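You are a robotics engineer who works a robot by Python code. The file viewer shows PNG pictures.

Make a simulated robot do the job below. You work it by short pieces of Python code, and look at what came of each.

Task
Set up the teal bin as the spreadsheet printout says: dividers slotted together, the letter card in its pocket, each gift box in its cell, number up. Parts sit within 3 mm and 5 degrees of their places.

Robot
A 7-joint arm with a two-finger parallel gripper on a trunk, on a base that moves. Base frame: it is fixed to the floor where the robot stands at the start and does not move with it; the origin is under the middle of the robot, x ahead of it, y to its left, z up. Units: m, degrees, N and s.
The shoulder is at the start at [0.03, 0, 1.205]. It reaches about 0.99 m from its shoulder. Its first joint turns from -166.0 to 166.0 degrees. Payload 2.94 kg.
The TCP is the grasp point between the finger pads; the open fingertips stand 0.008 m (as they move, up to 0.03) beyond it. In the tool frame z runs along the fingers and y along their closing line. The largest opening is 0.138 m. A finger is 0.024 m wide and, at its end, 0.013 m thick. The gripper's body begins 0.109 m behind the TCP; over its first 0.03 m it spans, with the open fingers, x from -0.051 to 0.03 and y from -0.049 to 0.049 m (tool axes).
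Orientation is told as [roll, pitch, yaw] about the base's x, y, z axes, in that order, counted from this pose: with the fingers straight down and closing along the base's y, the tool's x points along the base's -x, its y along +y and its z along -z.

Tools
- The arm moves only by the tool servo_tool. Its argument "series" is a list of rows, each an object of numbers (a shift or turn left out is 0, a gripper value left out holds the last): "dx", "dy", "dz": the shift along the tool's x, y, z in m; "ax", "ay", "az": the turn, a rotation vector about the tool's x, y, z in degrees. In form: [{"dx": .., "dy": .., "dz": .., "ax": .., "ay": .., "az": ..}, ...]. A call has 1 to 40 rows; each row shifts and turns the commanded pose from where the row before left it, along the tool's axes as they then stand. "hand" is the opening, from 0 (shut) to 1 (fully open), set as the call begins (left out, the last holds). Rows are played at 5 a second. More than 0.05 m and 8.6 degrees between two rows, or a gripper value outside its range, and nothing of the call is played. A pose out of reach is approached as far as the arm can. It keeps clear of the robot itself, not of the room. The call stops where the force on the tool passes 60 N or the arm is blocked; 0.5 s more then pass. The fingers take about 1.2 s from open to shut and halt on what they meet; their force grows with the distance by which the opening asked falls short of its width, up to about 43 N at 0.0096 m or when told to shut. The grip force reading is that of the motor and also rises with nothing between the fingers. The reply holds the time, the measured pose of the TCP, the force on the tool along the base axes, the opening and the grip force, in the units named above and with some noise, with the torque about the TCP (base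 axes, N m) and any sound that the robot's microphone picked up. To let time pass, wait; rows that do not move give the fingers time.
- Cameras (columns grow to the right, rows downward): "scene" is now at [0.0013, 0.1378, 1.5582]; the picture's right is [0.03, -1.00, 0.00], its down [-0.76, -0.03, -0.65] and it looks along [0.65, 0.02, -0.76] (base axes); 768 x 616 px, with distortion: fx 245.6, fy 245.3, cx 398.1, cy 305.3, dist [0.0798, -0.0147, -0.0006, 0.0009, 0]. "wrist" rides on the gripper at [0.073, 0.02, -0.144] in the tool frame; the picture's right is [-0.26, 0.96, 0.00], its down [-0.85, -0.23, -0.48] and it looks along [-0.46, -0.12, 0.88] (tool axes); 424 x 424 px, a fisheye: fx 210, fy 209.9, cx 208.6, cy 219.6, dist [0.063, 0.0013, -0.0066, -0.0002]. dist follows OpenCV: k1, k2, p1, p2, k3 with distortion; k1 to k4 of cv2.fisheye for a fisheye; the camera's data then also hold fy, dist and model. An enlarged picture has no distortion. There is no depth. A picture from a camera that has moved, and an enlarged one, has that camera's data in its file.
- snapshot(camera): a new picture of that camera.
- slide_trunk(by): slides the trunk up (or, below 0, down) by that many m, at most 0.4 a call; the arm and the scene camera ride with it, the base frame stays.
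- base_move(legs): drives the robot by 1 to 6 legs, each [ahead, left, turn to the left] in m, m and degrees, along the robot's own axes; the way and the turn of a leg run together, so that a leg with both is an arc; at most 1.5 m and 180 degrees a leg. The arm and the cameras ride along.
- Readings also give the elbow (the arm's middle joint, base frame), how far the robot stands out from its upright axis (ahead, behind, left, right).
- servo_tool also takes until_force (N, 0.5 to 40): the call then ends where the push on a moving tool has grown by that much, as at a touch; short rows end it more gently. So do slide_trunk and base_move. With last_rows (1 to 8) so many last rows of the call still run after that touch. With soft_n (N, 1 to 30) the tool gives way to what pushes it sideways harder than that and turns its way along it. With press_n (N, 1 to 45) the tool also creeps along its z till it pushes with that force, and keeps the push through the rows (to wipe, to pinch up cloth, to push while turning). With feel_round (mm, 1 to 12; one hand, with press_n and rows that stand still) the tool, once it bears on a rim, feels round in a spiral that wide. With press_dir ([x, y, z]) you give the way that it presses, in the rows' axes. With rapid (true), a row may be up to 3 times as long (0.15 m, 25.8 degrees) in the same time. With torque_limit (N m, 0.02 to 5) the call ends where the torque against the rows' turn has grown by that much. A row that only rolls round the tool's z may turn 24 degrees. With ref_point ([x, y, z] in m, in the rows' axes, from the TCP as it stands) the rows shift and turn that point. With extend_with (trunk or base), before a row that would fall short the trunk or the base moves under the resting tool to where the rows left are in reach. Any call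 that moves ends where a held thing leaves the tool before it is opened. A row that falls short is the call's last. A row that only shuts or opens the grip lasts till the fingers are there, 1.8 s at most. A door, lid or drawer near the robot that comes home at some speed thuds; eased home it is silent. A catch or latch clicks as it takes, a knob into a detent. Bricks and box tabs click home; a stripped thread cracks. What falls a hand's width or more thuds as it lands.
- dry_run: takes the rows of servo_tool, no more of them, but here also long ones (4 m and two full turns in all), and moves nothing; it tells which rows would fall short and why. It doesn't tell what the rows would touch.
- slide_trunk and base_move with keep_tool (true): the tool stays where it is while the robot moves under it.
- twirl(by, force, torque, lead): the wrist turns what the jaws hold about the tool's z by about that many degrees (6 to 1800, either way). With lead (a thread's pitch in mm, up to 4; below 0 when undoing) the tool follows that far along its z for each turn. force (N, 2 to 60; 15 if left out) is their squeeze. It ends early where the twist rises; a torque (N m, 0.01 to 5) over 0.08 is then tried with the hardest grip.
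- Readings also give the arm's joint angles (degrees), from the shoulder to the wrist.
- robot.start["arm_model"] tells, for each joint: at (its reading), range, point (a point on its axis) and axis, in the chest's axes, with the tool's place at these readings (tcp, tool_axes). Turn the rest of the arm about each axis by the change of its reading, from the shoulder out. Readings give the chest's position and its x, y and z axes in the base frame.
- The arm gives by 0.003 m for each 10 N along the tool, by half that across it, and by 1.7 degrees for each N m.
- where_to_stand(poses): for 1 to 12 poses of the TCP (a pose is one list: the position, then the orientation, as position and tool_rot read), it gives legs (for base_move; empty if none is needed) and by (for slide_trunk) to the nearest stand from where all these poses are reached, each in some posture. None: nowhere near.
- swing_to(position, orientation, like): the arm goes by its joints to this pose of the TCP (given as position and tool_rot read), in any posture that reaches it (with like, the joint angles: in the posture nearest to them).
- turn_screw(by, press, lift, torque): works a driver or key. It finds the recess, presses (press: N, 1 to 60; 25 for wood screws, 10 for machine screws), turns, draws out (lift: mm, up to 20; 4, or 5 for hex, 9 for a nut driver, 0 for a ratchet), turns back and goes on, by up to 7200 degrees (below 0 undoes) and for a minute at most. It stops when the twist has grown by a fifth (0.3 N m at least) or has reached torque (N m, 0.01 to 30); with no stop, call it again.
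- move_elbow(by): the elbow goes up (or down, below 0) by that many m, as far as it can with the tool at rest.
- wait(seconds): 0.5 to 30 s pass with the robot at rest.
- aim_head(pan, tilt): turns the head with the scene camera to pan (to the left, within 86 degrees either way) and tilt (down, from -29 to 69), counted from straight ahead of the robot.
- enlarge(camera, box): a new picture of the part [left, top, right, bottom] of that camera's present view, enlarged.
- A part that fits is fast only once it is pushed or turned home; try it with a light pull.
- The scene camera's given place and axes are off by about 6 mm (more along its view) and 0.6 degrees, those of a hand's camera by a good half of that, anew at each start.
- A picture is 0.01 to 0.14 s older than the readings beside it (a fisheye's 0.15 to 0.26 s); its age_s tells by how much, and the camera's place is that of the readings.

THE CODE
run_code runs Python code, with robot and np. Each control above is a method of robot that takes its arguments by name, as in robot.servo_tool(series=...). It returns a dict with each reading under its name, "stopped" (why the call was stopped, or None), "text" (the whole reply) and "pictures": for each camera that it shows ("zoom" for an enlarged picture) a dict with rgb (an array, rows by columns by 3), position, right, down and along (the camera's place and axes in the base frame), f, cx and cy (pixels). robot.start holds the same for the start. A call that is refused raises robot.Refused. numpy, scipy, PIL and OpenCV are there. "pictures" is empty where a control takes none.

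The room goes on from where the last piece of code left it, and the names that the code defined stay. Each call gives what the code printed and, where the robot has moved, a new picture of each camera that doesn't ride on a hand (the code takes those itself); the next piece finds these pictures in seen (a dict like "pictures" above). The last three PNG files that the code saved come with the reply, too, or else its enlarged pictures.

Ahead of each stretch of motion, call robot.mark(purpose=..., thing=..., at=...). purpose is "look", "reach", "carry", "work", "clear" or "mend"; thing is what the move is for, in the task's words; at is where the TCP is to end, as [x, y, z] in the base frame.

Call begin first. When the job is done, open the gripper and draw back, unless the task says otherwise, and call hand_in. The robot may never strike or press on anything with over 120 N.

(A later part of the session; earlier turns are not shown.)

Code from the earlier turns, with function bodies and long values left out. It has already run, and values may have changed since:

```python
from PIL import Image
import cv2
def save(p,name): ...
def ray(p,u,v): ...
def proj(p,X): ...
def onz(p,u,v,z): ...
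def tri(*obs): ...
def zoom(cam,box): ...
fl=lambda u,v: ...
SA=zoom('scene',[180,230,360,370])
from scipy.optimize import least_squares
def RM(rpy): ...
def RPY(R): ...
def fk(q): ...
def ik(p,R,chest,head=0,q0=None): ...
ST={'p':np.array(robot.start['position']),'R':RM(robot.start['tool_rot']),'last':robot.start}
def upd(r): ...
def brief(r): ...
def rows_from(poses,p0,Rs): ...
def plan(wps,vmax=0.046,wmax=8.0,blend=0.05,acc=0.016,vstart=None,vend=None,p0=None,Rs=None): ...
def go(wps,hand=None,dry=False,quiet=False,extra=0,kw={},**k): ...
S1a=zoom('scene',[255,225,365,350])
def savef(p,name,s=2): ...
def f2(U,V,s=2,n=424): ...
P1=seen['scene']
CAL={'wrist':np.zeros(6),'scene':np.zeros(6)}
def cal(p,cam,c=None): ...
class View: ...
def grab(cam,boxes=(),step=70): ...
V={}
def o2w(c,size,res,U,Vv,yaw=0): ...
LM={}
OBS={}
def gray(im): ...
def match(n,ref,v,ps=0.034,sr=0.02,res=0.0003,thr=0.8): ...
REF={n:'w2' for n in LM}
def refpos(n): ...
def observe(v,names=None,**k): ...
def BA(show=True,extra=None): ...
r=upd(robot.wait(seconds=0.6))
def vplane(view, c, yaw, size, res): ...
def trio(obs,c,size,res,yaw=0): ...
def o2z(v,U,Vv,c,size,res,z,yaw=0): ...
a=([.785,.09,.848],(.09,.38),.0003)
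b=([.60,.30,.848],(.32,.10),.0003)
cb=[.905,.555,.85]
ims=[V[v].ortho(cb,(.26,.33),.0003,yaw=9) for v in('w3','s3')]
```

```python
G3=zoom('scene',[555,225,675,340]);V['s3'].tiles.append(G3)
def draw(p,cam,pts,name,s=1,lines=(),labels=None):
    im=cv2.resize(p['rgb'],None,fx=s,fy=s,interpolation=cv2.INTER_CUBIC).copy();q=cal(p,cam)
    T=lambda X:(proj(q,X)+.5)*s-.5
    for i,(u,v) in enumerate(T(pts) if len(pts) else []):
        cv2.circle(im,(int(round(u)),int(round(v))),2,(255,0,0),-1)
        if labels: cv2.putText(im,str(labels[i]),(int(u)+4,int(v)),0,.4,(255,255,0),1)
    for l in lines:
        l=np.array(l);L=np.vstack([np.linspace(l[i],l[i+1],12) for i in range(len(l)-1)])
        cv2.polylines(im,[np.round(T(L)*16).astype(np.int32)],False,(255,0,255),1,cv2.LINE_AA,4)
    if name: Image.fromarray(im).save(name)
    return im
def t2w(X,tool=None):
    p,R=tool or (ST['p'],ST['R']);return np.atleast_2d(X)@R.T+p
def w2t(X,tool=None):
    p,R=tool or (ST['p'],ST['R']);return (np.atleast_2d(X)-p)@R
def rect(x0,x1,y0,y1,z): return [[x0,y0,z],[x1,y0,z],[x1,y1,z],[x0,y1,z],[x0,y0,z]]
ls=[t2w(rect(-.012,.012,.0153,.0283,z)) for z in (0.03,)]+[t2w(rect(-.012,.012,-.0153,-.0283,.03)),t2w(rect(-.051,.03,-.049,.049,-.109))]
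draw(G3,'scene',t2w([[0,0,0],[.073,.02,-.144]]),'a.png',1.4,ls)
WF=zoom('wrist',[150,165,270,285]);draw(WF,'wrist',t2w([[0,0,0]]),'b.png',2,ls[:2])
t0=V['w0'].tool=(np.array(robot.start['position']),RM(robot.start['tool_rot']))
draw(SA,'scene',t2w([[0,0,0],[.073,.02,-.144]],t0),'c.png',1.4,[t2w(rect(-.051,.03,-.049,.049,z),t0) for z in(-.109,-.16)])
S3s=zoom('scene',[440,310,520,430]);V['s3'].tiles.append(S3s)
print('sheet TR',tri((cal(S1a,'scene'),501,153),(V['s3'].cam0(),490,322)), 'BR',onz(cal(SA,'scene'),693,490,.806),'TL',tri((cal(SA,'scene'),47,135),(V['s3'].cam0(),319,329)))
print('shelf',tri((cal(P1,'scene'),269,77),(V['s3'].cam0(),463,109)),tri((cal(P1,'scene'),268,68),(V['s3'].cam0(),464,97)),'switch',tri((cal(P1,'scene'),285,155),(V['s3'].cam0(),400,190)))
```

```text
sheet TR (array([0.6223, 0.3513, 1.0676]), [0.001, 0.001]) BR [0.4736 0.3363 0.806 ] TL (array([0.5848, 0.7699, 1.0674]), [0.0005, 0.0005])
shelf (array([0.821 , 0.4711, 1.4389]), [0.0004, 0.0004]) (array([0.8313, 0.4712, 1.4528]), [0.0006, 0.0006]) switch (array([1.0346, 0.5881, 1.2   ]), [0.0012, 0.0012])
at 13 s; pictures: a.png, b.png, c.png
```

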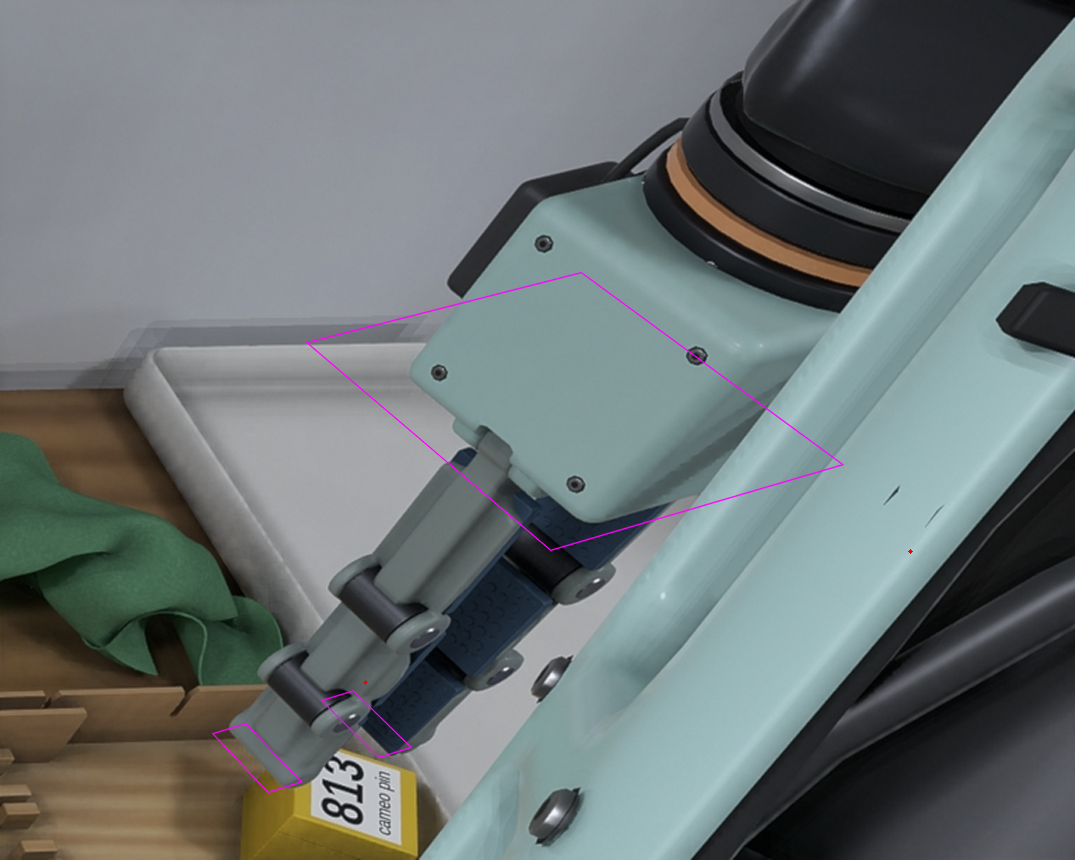

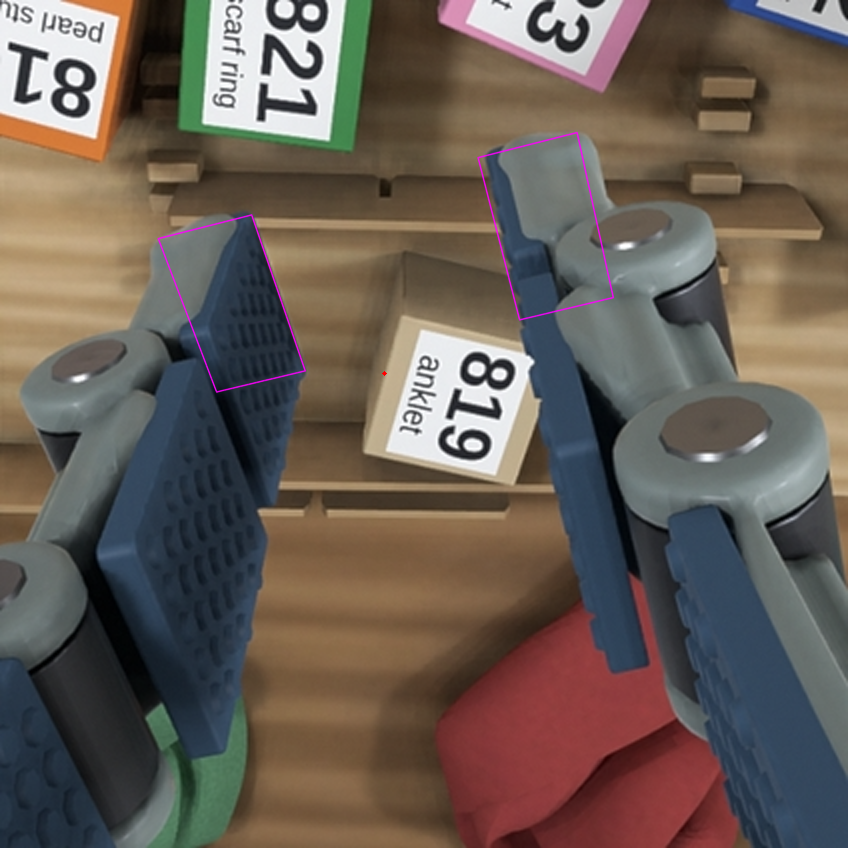

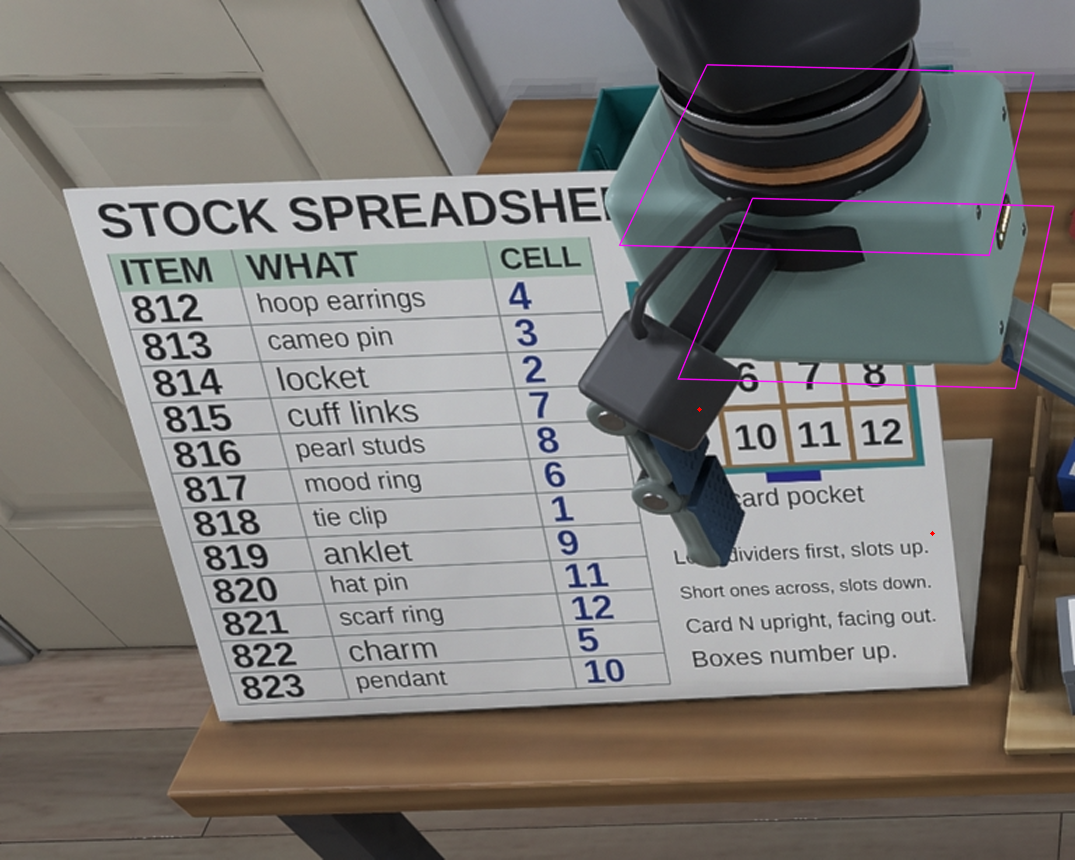

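```python
def settle(): return upd(robot.wait(seconds=0.5))
def boxes_for(X,pad=8,cam='wrist',p=None):
    p=p or robot.snapshot(camera=cam)['pictures'][cam];uv=proj(cal(p,cam),np.array(X));H,W=p['rgb'].shape[:2]
    return [max(0,uv[:,0].min()-pad),max(0,uv[:,1].min()-pad),min(W,uv[:,0].max()+pad),min(H,uv[:,1].max()+pad)]
tgt=[0.8155,0.0336,0.925]
robot.mark(purpose='reach',thing='long divider (back of the board)',at=[0.8155,0.0336,0.863])
go([(tgt,-85.67)],hand=0.16);brief(settle());print(ST['last']['joint angles'])
V['w4']=grab('wrist',[[40,10,380,320]],step=100)
save(V['w4'].tiles[0],'a.png')
for it in range(2):
    observe('w4',[n for n in LM if n[0]=='8']);BA(show=it==1)
Image.fromarray(V['w4'].ortho([.79,.08,.853],(.20,.36),.0003)).save('b.png')
```

```text
t 17.1 pos [0.8158, 0.033, 0.9249] rot [-0.1, 0.1, -85.9] F [0.4, -0.4, -0.5] T [-0.02, 0.04, -0.02] w 0.0226 g 0.1 stop None
   | joints allow a turn about the tool's z of: [140.0, -230.0]
   err mm [ 0.3 -0.6 -0.1] rows 16
t 17.6 pos [0.8158, 0.0332, 0.9251] rot [0.0, 0.2, -85.7] F [-0.6, -0.9, 0.7] T [0.0, -0.02, 0.01] w 0.0226 g 0.2 stop None
   | mean force: [-0.08, 0.02, 0.39]
[26.3, 69.6, -26.5, 47.0, 26.9, 68.0, 39.0]
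w4 812:0.98 823:0.99 821:0.96 816:0.98 814:0.98 820:0.98 815:0.85 818:0.99 819:0.98
w4 812:0.99 823:0.99 821:0.96 816:0.99 814:0.98 820:0.99 817:1.00 815:0.84 818:0.99 819:0.98
wrist [3.7 0.5 1.5] [ 0.08 -0.04 -0.48] sd [0.7 1.7 3. ] [0.08 0.09 0.1 ]
scene [ 2.9 -7.6  2.9] [-0.2   0.32 -0.3 ] sd [1.5 3.1 2.9] [0.15 0.1  0.11]
  s0 14 0.64 [ 0.0002 -0.0004 -0.0001] [ 0.03  0.03 -0.01]
  s3 15 0.2 [-0.0002  0.0003  0.0001] [-0.03 -0.02  0.01]
  w0 10 0.3 [ 0.0001  0.0001 -0.0001] [-0.05  0.02 -0.03]
  w3 20 0.25 [-0.     -0.0002  0.0002] [-0.    0.02  0.01]
  w4 10 5.68 [-0.      0.0001 -0.0001] [ 0.06 -0.05  0.  ]
{'812': [0.6105, 0.2656, 0.8591], '823': [0.6253, 0.1882, 0.8635], '821': [0.6553, 0.1129, 0.8603], '816': [0.6617, 0.0457, 0.8586], '814': [0.6225, -0.0349, 0.8611], '820': [0.5922, 0.034, 0.8587], '822': [0.5426, 0.1368, 0.8608], '817': [0.4846, 0.2527, 0.8604], '815': [0.4907, 0.0146, 0.8614], '818': [0.5098, -0.0617, 0.8608], '813': [0.7566, -0.045, 0.8606], '819': [0.7577, 0.1738, 0.863], 'n1': [0.9509, 0.666, 0.8043], 'n2': [0.9615, 0.6005, 0.8043], 'n3': [0.9728, 0.5336, 0.8043], 'n4': [0.9927, 0.4633, 0.8043], 'n5': [0.8853, 0.6555, 0.8043], 'n6': [0.8959, 0.5893, 0.8043], 'n7': [0.9068, 0.5239, 0.8043], 'n8': [0.9253, 0.4538, 0.8043]} sd [1.5 1.1 3.7]
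at 18 s; pictures: scene, a.png, b.png
```

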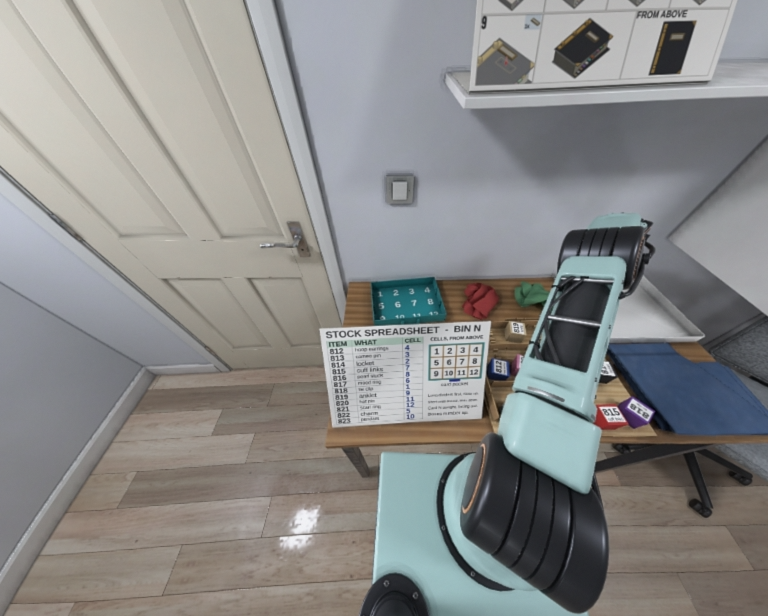

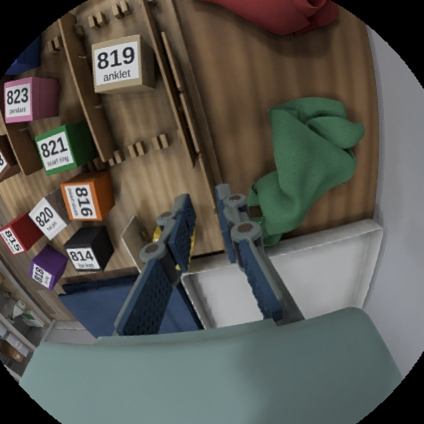

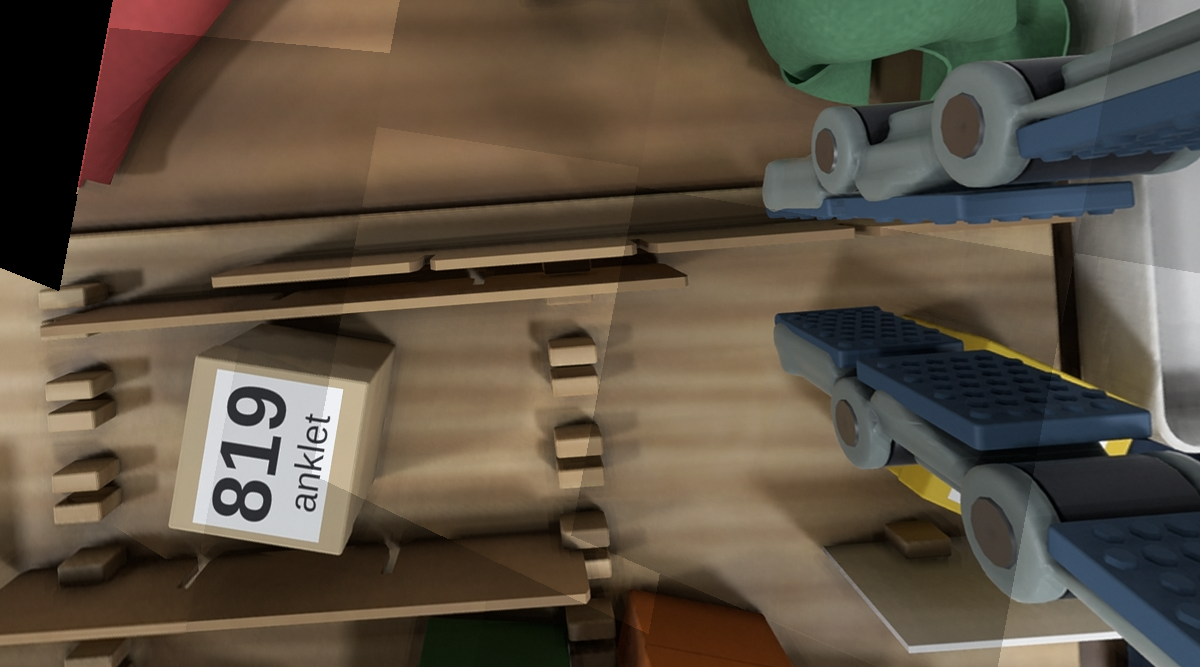

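```python
EQ=[[n for n in LM if n[0]=='n']]
VD={}
def BA(show=True,extra=None,drop=1.0):
    for rep in range(3):
        names=[n for n in LM if sum(1 for k in OBS if k[0]==n)>=2];vs=sorted({k[1] for k in OBS})
        x0=np.r_[CAL['wrist'],CAL['scene'],np.zeros(6*len(vs)),np.concatenate([LM[n] for n in names])]
        byv={v:[n for n in names if (n,v) in OBS] for v in vs}
        def f(x,det=False):
            c={'wrist':x[:6],'scene':x[6:12]};L=dict(zip(names,x[12+6*len(vs):].reshape(-1,3)));r=[];D={}
            for i,v in enumerate(vs):
                dv=x[12+6*i:18+6*i];sc=V[v].cam=='scene'
                r.append(dv/np.r_[[.0007 if sc else .0002]*3,[np.radians(.04)]*3])
                if not byv[v]: continue
                p=cal(V[v].tiles[0],V[v].cam,c[V[v].cam]+dv)
                e=proj(p,np.array([L[n] for n in byv[v]]))-np.array([OBS[n,v] for n in byv[v]])
                r.append(e.ravel()/0.1);D[v]=(np.linalg.norm(e,axis=1),dv[:3].round(4),np.degrees(dv[3:]).round(2))
            r.append(c['wrist']/np.r_[[.0035]*3,[np.radians(.35)]*3]);r.append(c['scene']/np.r_[.006,.006,.009,[np.radians(.6)]*3])
            for g in EQ:
                z=[L[n][2] for n in g if n in L]
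                if z: r.append((np.array(z)-np.mean(z))/.0001)
            if extra: r.append(extra(L,c))
            return D if det else np.concatenate(r)
        s=least_squares(f,x0,loss='soft_l1',f_scale=2,x_scale=1e-3)
        CAL['wrist']=s.x[:6];CAL['scene']=s.x[6:12]
        for n,X in zip(names,s.x[12+6*len(vs):].reshape(-1,3)): LM[n]=X
        D=f(s.x,True);bad=[(n,v) for v in D for n,e in zip(byv[v],D[v][0]) if e>drop and REF[n]!=v]
        if not bad: break
        print('drop',bad)
        for k in bad: OBS.pop(k)
    if show:
        sd=np.sqrt(np.diag(np.linalg.inv(s.jac.T@s.jac)))
        for k,o in(('wrist',0),('scene',6)): print(k,(CAL[k][:3]*1000).round(1),np.degrees(CAL[k][3:]).round(2),'sd',(sd[o:o+3]*1000).round(1),np.degrees(sd[o+3:o+6]).round(2))
        for v,d in D.items(): print(' ',v,len(byv[v]),d[0].max().round(2),np.median(d[0]).round(2),*d[1:])
        print({n:LM[n].round(4).tolist() for n in names}, 'sd',(sd[-3:]*1000).round(1))
for it in range(2):
    for v in ('s0','w0','w3','s3','w4'): observe(v,thr=.9)
    BA(show=it==1)
V['w4'].tiles+= [zoom('wrist',b) for b in ([160,160,240,240],[150,90,230,170],[130,20,210,100])]
aa=([.81,.067,.853],(.06,.29),.0002)
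im=V['w4'].ortho(*aa,yaw=4.33);im[150,::4]=(255,0,0);im[::4,725]=(255,0,0)
im2=V['w3'].ortho(*aa,yaw=4.33);im2[150,::4]=(255,0,0);im2[::4,725]=(255,0,0)
im3=V['s0'].ortho(*aa,yaw=4.33);im3[150,::4]=(255,0,0);im3[::4,725]=(255,0,0)
Image.fromarray(np.vstack([im,im2,im3])).save('a.png')
w=ST['last']['gripper_width']/2
draw(V['w4'].tiles[-3],'wrist',t2w([[0,0,0]]),'b.png',2,[t2w(rect(-.012,.012,s*w,s*(w+.013),.029)) for s in(1,-1)])
```

```text
s0 823:0.99 821:0.96 816:0.98 814:0.99 820:0.99 822:0.99 817:0.99 815:0.98 813:0.99 819:0.99 n1:0.98 n2:0.99 n3:0.99 n4:0.99
w0 812:0.97 823:0.97 821:0.94 816:0.96 814:0.95 820:0.97 822:0.97 817:0.97 813:0.94 819:0.94
w3 n4:0.94 n8:0.97
s3 812:0.99 823:1.00 821:0.96 816:0.99 817:0.94 813:0.94 819:0.99 n1:0.99 n2:1.00 n3:1.00 n5:0.99 n6:1.00 n7:1.00
w4 812:0.99 823:0.99 821:0.96 816:0.99 814:0.97 820:0.99 818:0.99 819:0.98
s0 823:1.00 821:0.97 816:0.98 814:0.99 820:1.00 822:1.00 817:0.99 815:0.99 813:0.99 819:0.99 n1:0.98 n2:0.99 n3:0.99 n4:0.99
w0 812:0.97 823:0.97 821:0.94 816:0.96 814:0.95 820:0.97 822:0.98 817:0.98 813:0.94 819:0.94
w3 n4:0.94 n8:0.97
s3 812:0.99 823:1.00 821:0.96 816:0.99 817:0.94 813:0.93 819:0.99 n1:0.99 n2:1.00 n3:1.00 n5:0.99 n6:1.00 n7:1.00
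w4 812:0.99 823:0.99 821:0.97 816:0.99 814:0.97 820:0.99 818:0.99 819:0.98
wrist [ 2.9 -0.6  0.5] [-0.17  0.07 -0.44] sd [0.5 1.6 2.9] [0.07 0.07 0.08]
scene [ 2.9 -5.4  2.2] [ 0.03  0.33 -0.23] sd [1.2 2.7 2.7] [0.12 0.08 0.09]
  s0 14 0.03 0.01 [ 0.0002 -0.0003  0.    ] [ 0.01  0.01 -0.01]
  s3 15 0.03 0.02 [-0.0002  0.0003  0.    ] [-0.01 -0.01  0.01]
  w0 10 0.08 0.04 [ 0.0001 -0.     -0.    ] [ 0.01  0.03 -0.01]
  w3 20 0.08 0.02 [-0.     -0.      0.0002] [-0.   -0.01  0.02]
  w4 8 0.04 0.01 [ 0.      0.0001 -0.0001] [-0.01 -0.02 -0.01]
{'812': [0.6109, 0.2655, 0.8586], '823': [0.6259, 0.1881, 0.8647], '821': [0.6557, 0.1129, 0.8608], '816': [0.6619, 0.0457, 0.8589], '814': [0.6227, -0.0345, 0.8628], '820': [0.5924, 0.0339, 0.8587], '822': [0.5428, 0.1368, 0.8625], '817': [0.485, 0.2531, 0.8606], '815': [0.4916, 0.0154, 0.8649], '818': [0.5105, -0.0611, 0.8624], '813': [0.7572, -0.0454, 0.8613], '819': [0.7581, 0.1735, 0.8652], 'n1': [0.9514, 0.6656, 0.8075], 'n2': [0.9619, 0.6002, 0.8075], 'n3': [0.9732, 0.5333, 0.8075], 'n4': [0.993, 0.463, 0.8076], 'n5': [0.8857, 0.6551, 0.8075], 'n6': [0.8963, 0.5889, 0.8075], 'n7': [0.9071, 0.5236, 0.8075], 'n8': [0.9255, 0.4535, 0.8075]} sd [1.1 0.8 3.4]
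at 18 s; pictures: a.png, b.png
```

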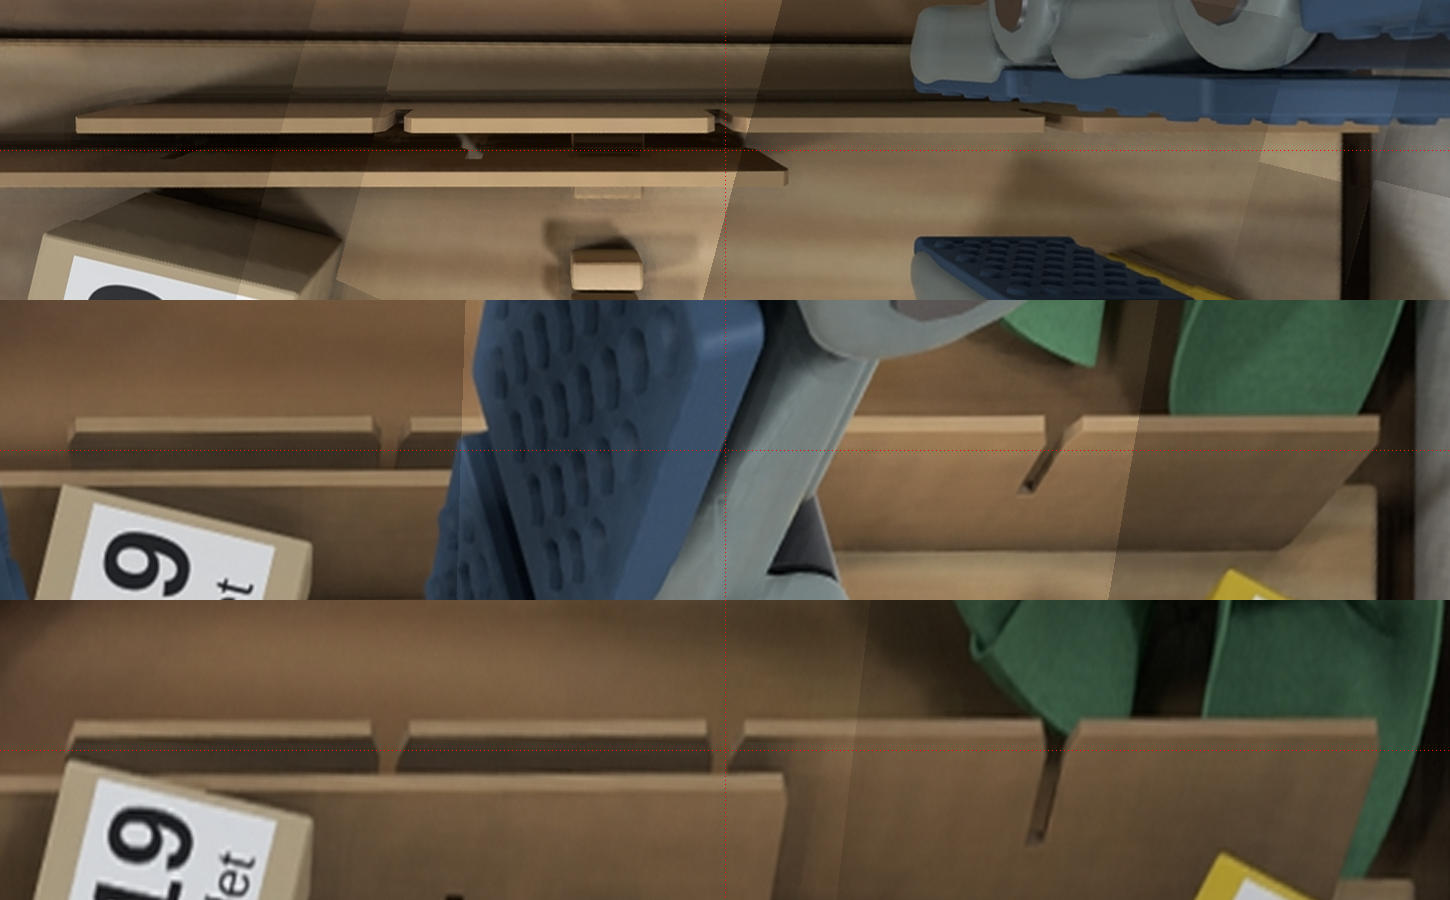

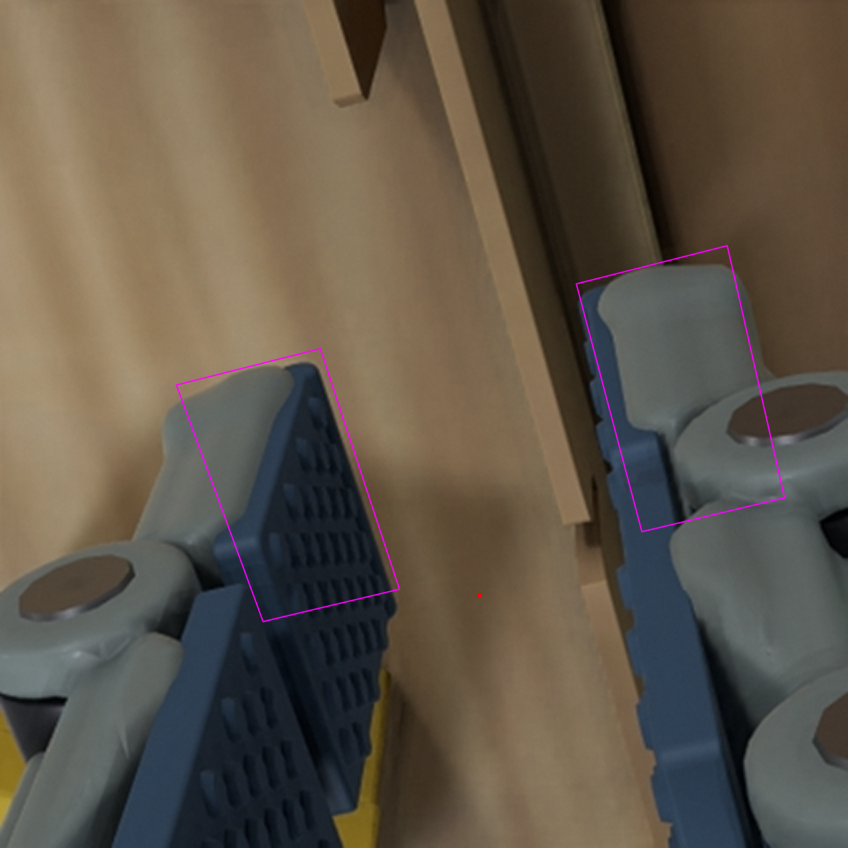

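```python
def grip(h,n=1):
    r=upd(robot.servo_tool(series=[dict(dx=0.)]*n,hand=float(h)));brief(r);return r
go([([0.8175,0.0338,0.895],-85.67),([0.8175,0.0338,0.863],-85.67,0.015)],blend=0.01,extra=1)
grip(0);brief(settle())
V['w5']=grab('wrist',[[120,5,260,290]],step=80);save(V['w5'].tiles[0],'a.png')
im=V['w5'].ortho(*aa,yaw=4.33);im[150,::4]=(255,0,0);im[::4,725]=(255,0,0);Image.fromarray(im).save('b.png')
zz=zoom('wrist',[150,150,260,260]);w=ST['last']['gripper_width']/2
draw(zz,'wrist',t2w([[0,0,0]]),'c.png',2,[t2w(rect(-.012,.012,s*w,s*(w+.013),.028)) for s in(1,-1)])
```

```text
t 18.9 pos [0.8167, 0.0334, 0.861] rot [-0.2, -0.2, -85.8] F [-0.5, -0.5, -0.6] T [0.01, 0.01, -0.01] w 0.0226 g 0.1 stop None
   | joints allow a turn about the tool's z of: [140.0, -230.0]
   err mm [-0.8 -0.4 -2. ] rows 6
t 19.6 pos [0.8167, 0.0334, 0.8609] rot [-0.2, -0.2, -85.8] F [-1.0, 0.0, 0.6] T [0.02, 0.0, 0.02] w 0.0027 g 39.5 stop None
   | mean force: [-0.07, -0.56, 0.14]
   | joints allow a turn about the tool's z of: [140.0, -230.0]
t 20.1 pos [0.8167, 0.0334, 0.861] rot [-0.2, -0.3, -85.8] F [-0.3, 0.3, -0.3] T [-0.01, -0.02, 0.01] w 0.0027 g 40.0 stop None
   | mean force: [0.07, 0.25, 0.41]
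at 20 s; pictures: scene, a.png, b.png, c.png
```

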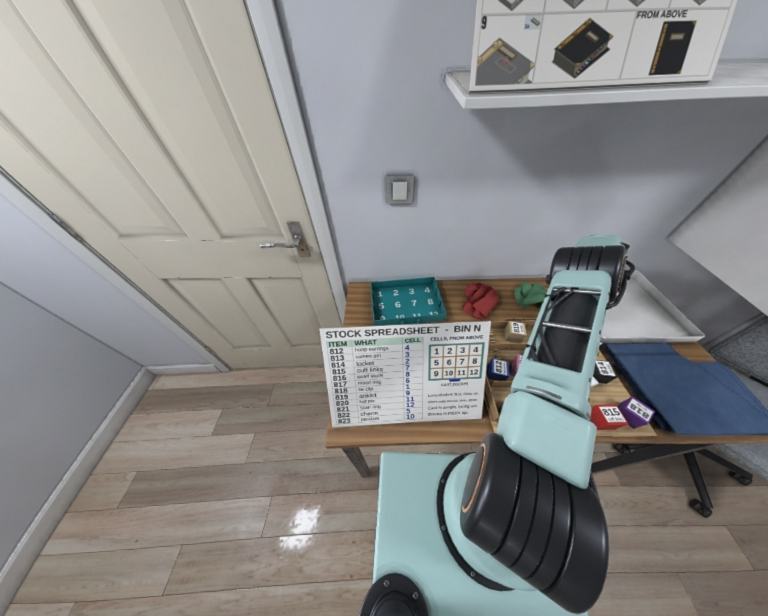

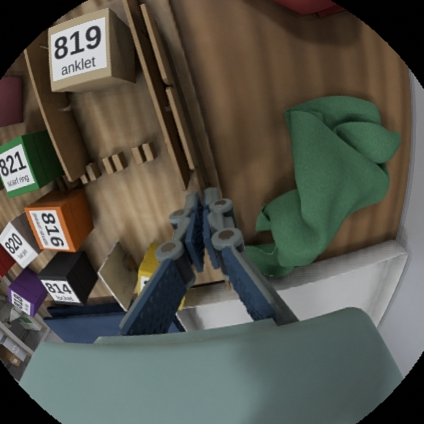

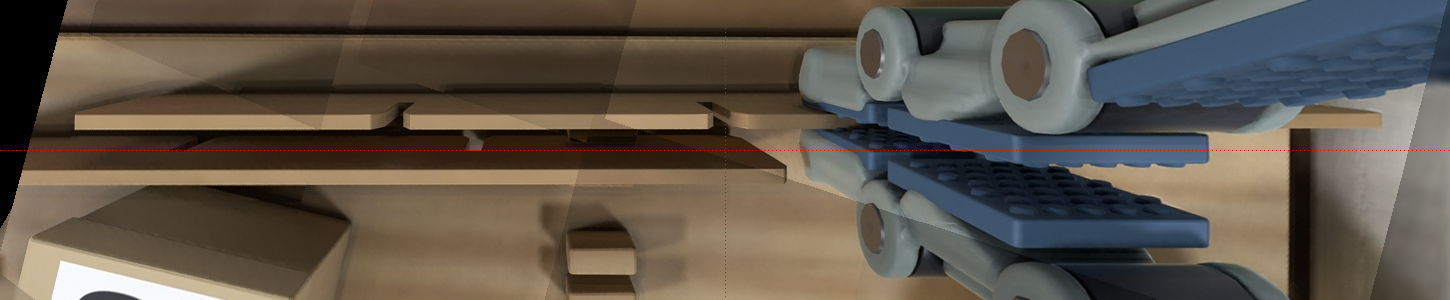

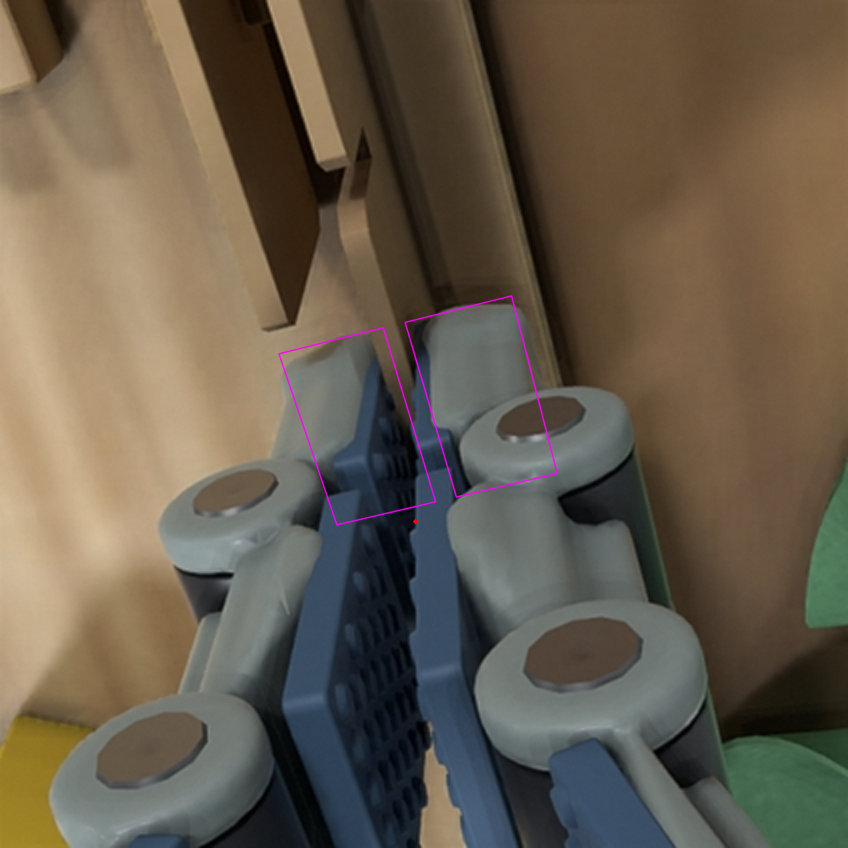

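```python
def yawv(a): a=np.radians(a);return np.array([np.cos(a),np.sin(a),0]),np.array([-np.sin(a),np.cos(a),0])
BIN={'c':np.array([.899,.5556,0]),'yaw':9.2,'floor':.8075}
def b2w(x,y,z): ex,ey=yawv(BIN['yaw']);return BIN['c']+x*ex+y*ey+np.array([0,0,z])
def w2b(X): ex,ey=yawv(BIN['yaw']);d=np.atleast_2d(X)-BIN['c'];return np.stack([d@ex,d@ey,d[:,2]],1).squeeze()
t5=V['w5'].tool
ends=np.array([o2w(*aa,75,121,yaw=4.33),o2w(*aa,1381,120,yaw=4.33)]);print(w2t(ends,t5))
h=b2w(.0333,-.0335,.912)
robot.mark(purpose='carry',thing='long divider to the far ribs of the teal bin',at=b2w(.0333,-.0335,.8555).tolist())
p=ST['p']
go([([p[0],p[1],.955],-85.67,0.03),(h+[0,0,.043],BIN['yaw']-90),(h,BIN['yaw']-90,0.02)],blend=0.035);brief(settle());print(ST['last']['joint angles'])
V['w6']=grab('wrist',[[60,0,340,300]],step=80);save(V['w6'].tiles[0],'a.png')
V['s6']=grab('scene',[[362,265,452,330]],step=90)
observe('w6',[n for n in LM if n[0]=='n'],thr=.9);observe('s6',thr=.9);BA()
cb=b2w(0,0,.85)
Image.fromarray(V['w6'].ortho(cb,(.26,.33),.0003,yaw=BIN['yaw'])).save('b.png')
Image.fromarray(V['s6'].ortho(cb,(.26,.33),.0003,yaw=BIN['yaw'])).save('c.png')
```

```text
[[ 0.164   0.0012  0.0071]
 [-0.0972  0.002   0.0085]]
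t 23.9 pos [0.9375, 0.5304, 0.9129] rot [0.1, 0.3, -80.4] F [0.8, 0.0, -1.1] T [-0.01, 0.02, 0.03] w 0.0027 g 39.2 stop None
   | joints allow a turn about the tool's z of: [100.0, -270.0]
   err mm [0.3 2.5 0.9] rows 17
t 24.4 pos [0.9373, 0.5303, 0.9131] rot [0.1, 0.3, -80.4] F [0.5, 0.3, -0.9] T [-0.05, -0.03, 0.01] w 0.0027 g 39.4 stop None
   | mean force: [0.0, -0.01, 0.08]
[-17.5, 69.4, -24.1, 49.2, 25.2, 65.3, 78.1]
w6 n1:0.98 n2:0.94 n3:0.97 n4:0.92 n5:0.93 n6:0.98 n7:0.99
s6 n1:0.97 n2:0.96 n3:0.97 n5:0.99 n6:1.00 n7:1.00
wrist [ 3.2 -0.3  0.9] [-0.14  0.02 -0.41] sd [0.5 1.6 2.9] [0.06 0.06 0.06]
scene [ 2.5 -7.   2.3] [-0.08  0.34 -0.2 ] sd [1.1 2.5 2.6] [0.09 0.06 0.07]
  s0 14 0.04 0.02 [ 0.0004 -0.0003 -0.0001] [ 0.01  0.03 -0.01]
  s3 15 0.06 0.02 [-0.0001  0.0002  0.    ] [-0.01 -0.01  0.01]
  s6 6 0.04 0.03 [-0.0002  0.0001  0.0001] [-0.   -0.01  0.  ]
  w0 10 0.09 0.03 [ 0.0001 -0.     -0.0001] [ 0.01  0.04 -0.01]
  w3 20 0.09 0.03 [-0.0001 -0.0001  0.0002] [ 0.01 -0.03  0.02]
  w4 8 0.04 0.02 [ 0.      0.0001 -0.0001] [-0.02 -0.01 -0.01]
  w6 7 0.03 0.02 [-0.      0.     -0.0001] [-0. -0. -0.]
{'812': [0.6111, 0.2654, 0.8583], '823': [0.626, 0.1879, 0.8644], '821': [0.6557, 0.1127, 0.8605], '816': [0.6619, 0.0454, 0.8586], '814': [0.6227, -0.0347, 0.8624], '820': [0.5924, 0.0337, 0.8583], '822': [0.5429, 0.1367, 0.8623], '817': [0.4852, 0.2531, 0.8603], '815': [0.4915, 0.0154, 0.8648], '818': [0.5103, -0.0613, 0.862], '813': [0.7573, -0.0458, 0.8607], '819': [0.7582, 0.1732, 0.8647], 'n1': [0.9526, 0.6658, 0.8059], 'n2': [0.963, 0.6003, 0.8059], 'n3': [0.9742, 0.5333, 0.8059], 'n4': [0.9941, 0.4631, 0.8059], 'n5': [0.8869, 0.6554, 0.8059], 'n6': [0.8974, 0.5889, 0.8059], 'n7': [0.908, 0.5236, 0.8059], 'n8': [0.9265, 0.4534, 0.8059]} sd [0.5 0.5 3.3]
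at 24 s; pictures: scene, a.png, b.png, c.png
```

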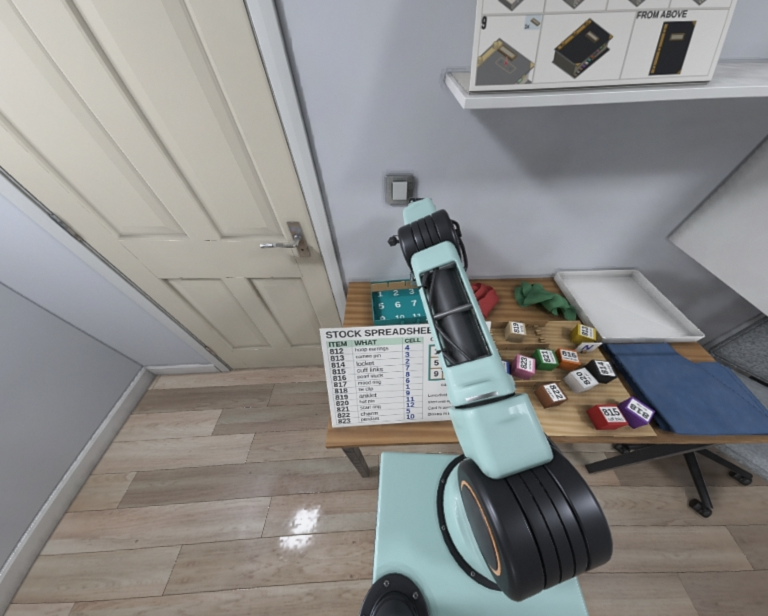

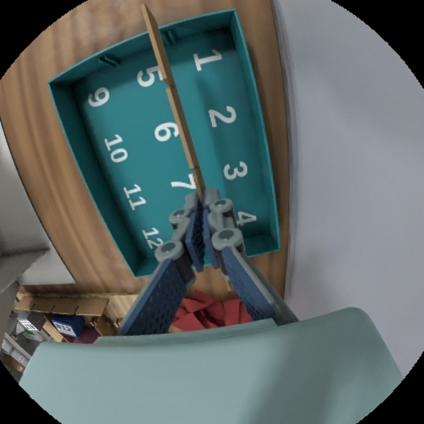

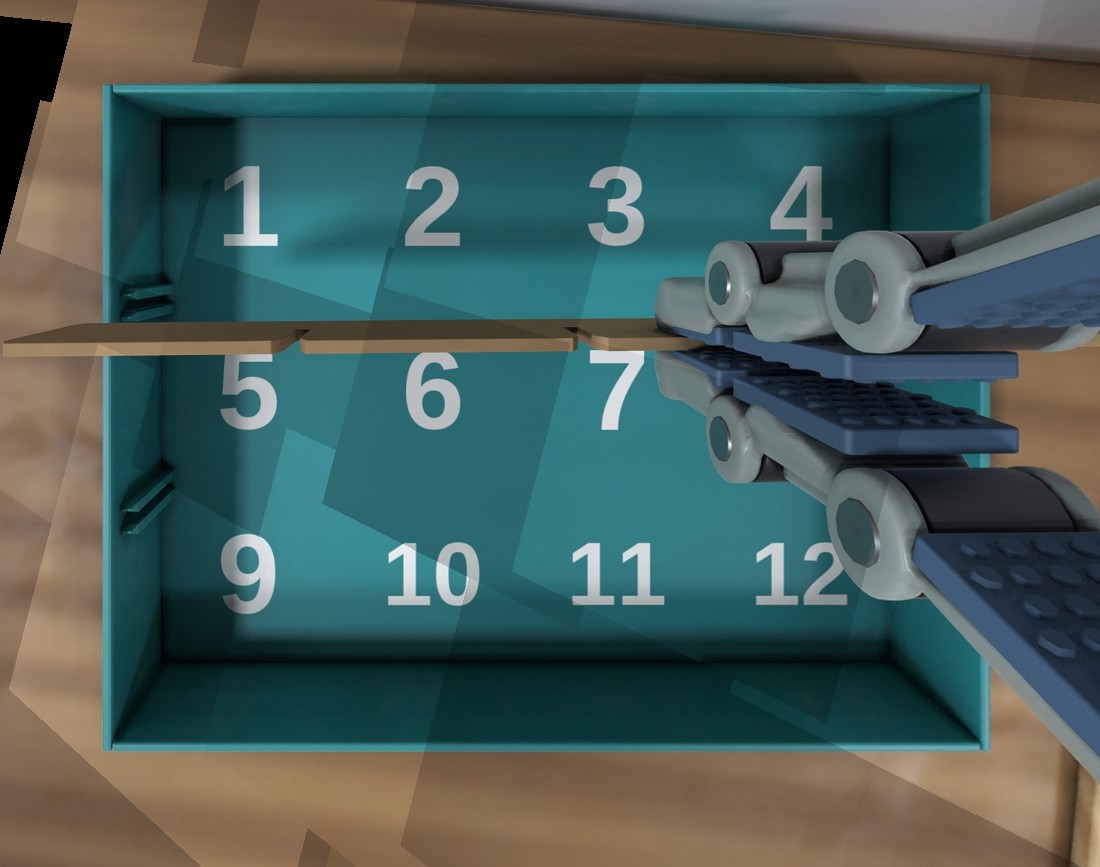

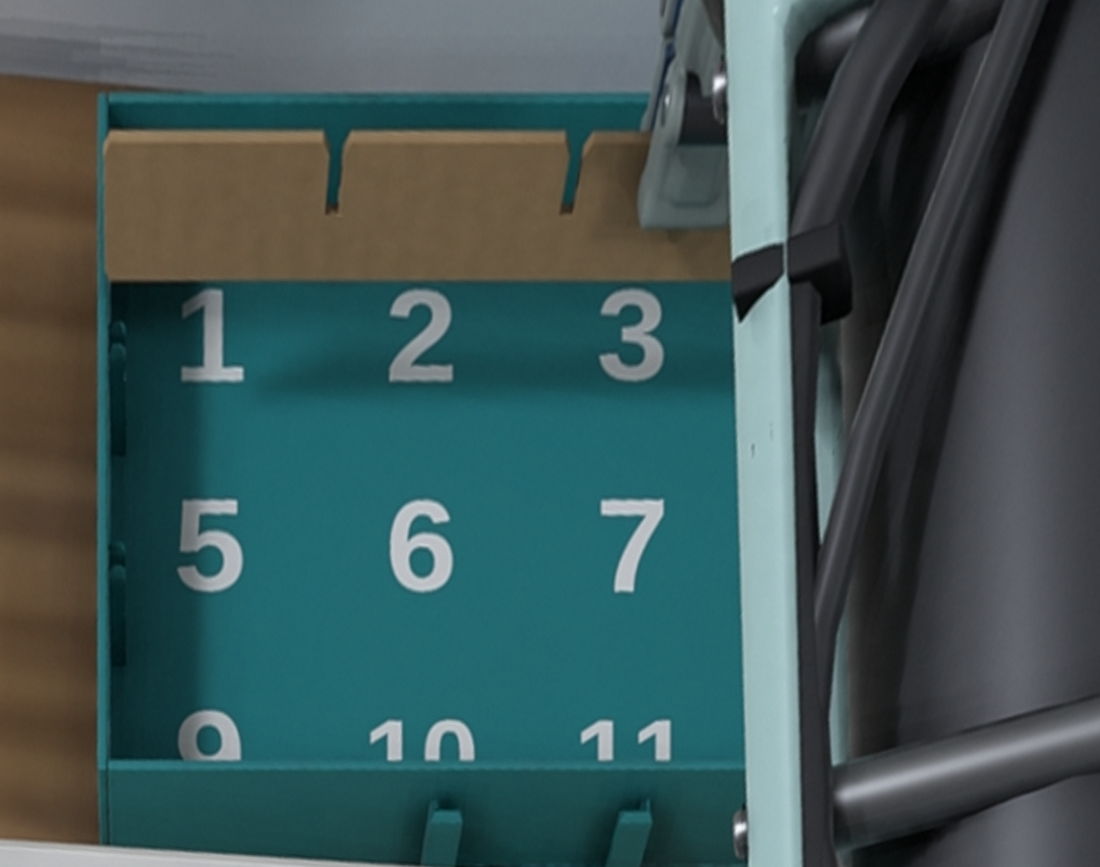

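```python
a=(cb,(.26,.33),.0003,BIN['yaw'])
FL=trio([('w6',103.5,85),('s6',97.5,93.5)],*a);NL=trio([('w6',103.5,751.5),('s6',98,769)],*a);print(FL,NL)
zr=(FL[0][2]+NL[0][2])/2
cs=np.array([o2z('w6',U,Vv,*a[:3],zr,a[3]) for U,Vv in[(103.5,85),(990,85),(990,751),(103.5,751.5)]]);print(w2b(cs),w2b(cs.mean(0)))
print('div top L',w2b(trio([('w6',4,350),('s6',107,135)],*a)[0]),'bot L',w2b(trio([('w6',90,323),('s6',110,281)],*a)[0]))
print('slot2 top L',w2b(trio([('w6',575,345),('s6',564,134)],*a)[0]))
print('pred',w2b(t2w(w2t(ends,t5))))
def tick(im,res,step=0.005):
    im=im.copy();h,w=im.shape[:2];cy,cx=(h-1)/2,(w-1)/2;n=step/res
    for k in range(-60,61):
        x=int(round(cx+k*n));y=int(round(cy+k*n));col=(255,0,0) if k==0 else (255,255,0)
        if 0<=x<w: im[::(3 if k==0 else 12),x]=col
        if 0<=y<h: im[y,::(3 if k==0 else 12)]=col
    return im
def patches(lst,name,size=(.03,.04),res=.0001,per=3,gain=1):
    ims=[tick(np.clip(V[v].ortho(c,size,res,yaw).astype(float)*gain,0,255).astype('u1'),res) for v,c,yaw in lst]
    ims=[np.pad(i,((0,4),(0,4),(0,0))) for i in ims]
    while len(ims)%per: ims.append(np.zeros_like(ims[0]))
    Image.fromarray(np.vstack([np.hstack(ims[i:i+per]) for i in range(0,len(ims),per)])).save(name)
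BIN['c']=np.r_[cs.mean(0)[:2],0];BIN['rim']=zr;BIN['floor']=.8059
y=BIN['yaw']
patches([('w6',b2w(.0333,.13,.843),y),('w6',b2w(.0333,.13,.8059),y),('w6',b2w(-.0333,.13,.8059),y),
 ('s3',b2w(.0333,.13,.843),y),('s3',b2w(.0333,-.13,.843),y),('s3',b2w(.0333,-.13,.8059),y),
 ('w6',b2w(.1,.133,zr),y),('w6',b2w(.1,-.133,zr),y),('w6',b2w(-.1,-.133,zr),y)],'a.png',gain=1.8)
print(BIN)
```

```text
(array([0.9813, 0.7062, 0.8465]), [0.2, 0.2]) (array([0.7805, 0.6736, 0.8465]), [0.1, 0.1])
[[ 0.1052  0.1354  0.8465]
 [ 0.1053 -0.1351  0.8465]
 [-0.098  -0.1351  0.8465]
 [-0.0981  0.1354  0.8465]] [0.0036 0.0002 0.8465]
div top L [0.0332 0.1313 0.9044] bot L [0.0342 0.1318 0.862 ]
slot2 top L [0.0341 0.0049 0.9041]
pred [[ 0.0338  0.1329  0.9068]
 [ 0.0365 -0.1283  0.9041]]
{'c': array([0.9025, 0.5564, 0.    ]), 'yaw': 9.2, 'floor': 0.8059, 'rim': np.float64(0.8465)}
at 24 s; pictures: a.png
```

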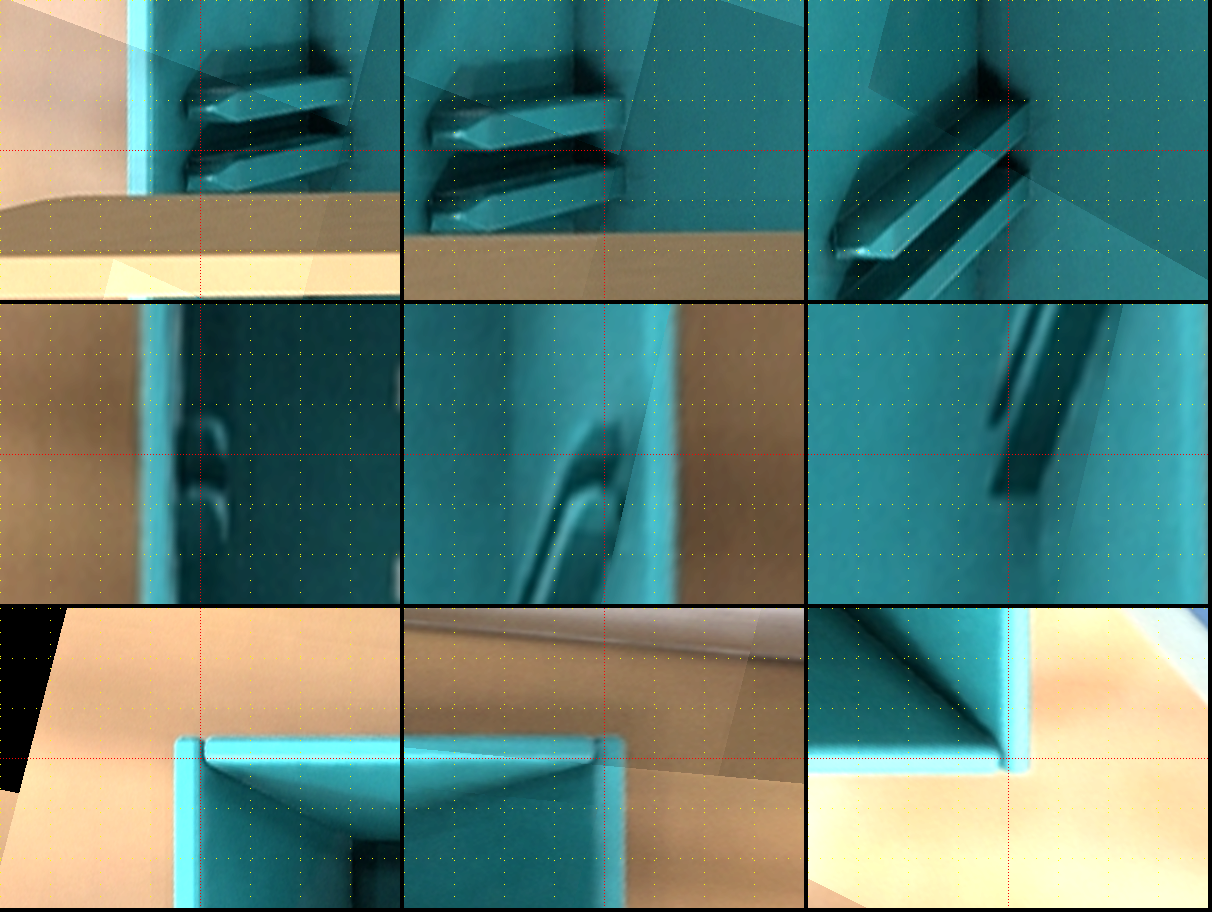

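```python
BIN['c']=b2w(.0003,.0001,0)
patches([('w6',b2w(.0333,yy,.9044),y) for yy in(.1306,.0667,0)]+[('s6',b2w(.0333,yy,.9044),y) for yy in(.1306,.0667,0)]+[('w6',b2w(.0333,yy,.8644),y) for yy in(.1306,.0667,0)]+[('s6',b2w(.0333,yy,.8644),y) for yy in(.1306,.0667,0)],'a.png',size=(.024,.04))
print(w2b(ST['p']),RPY(ST['R']))
```

```text
[ 0.0299 -0.0314  0.9131] [  0.1   0.3 -80.4]
at 24 s; pictures: a.png
```

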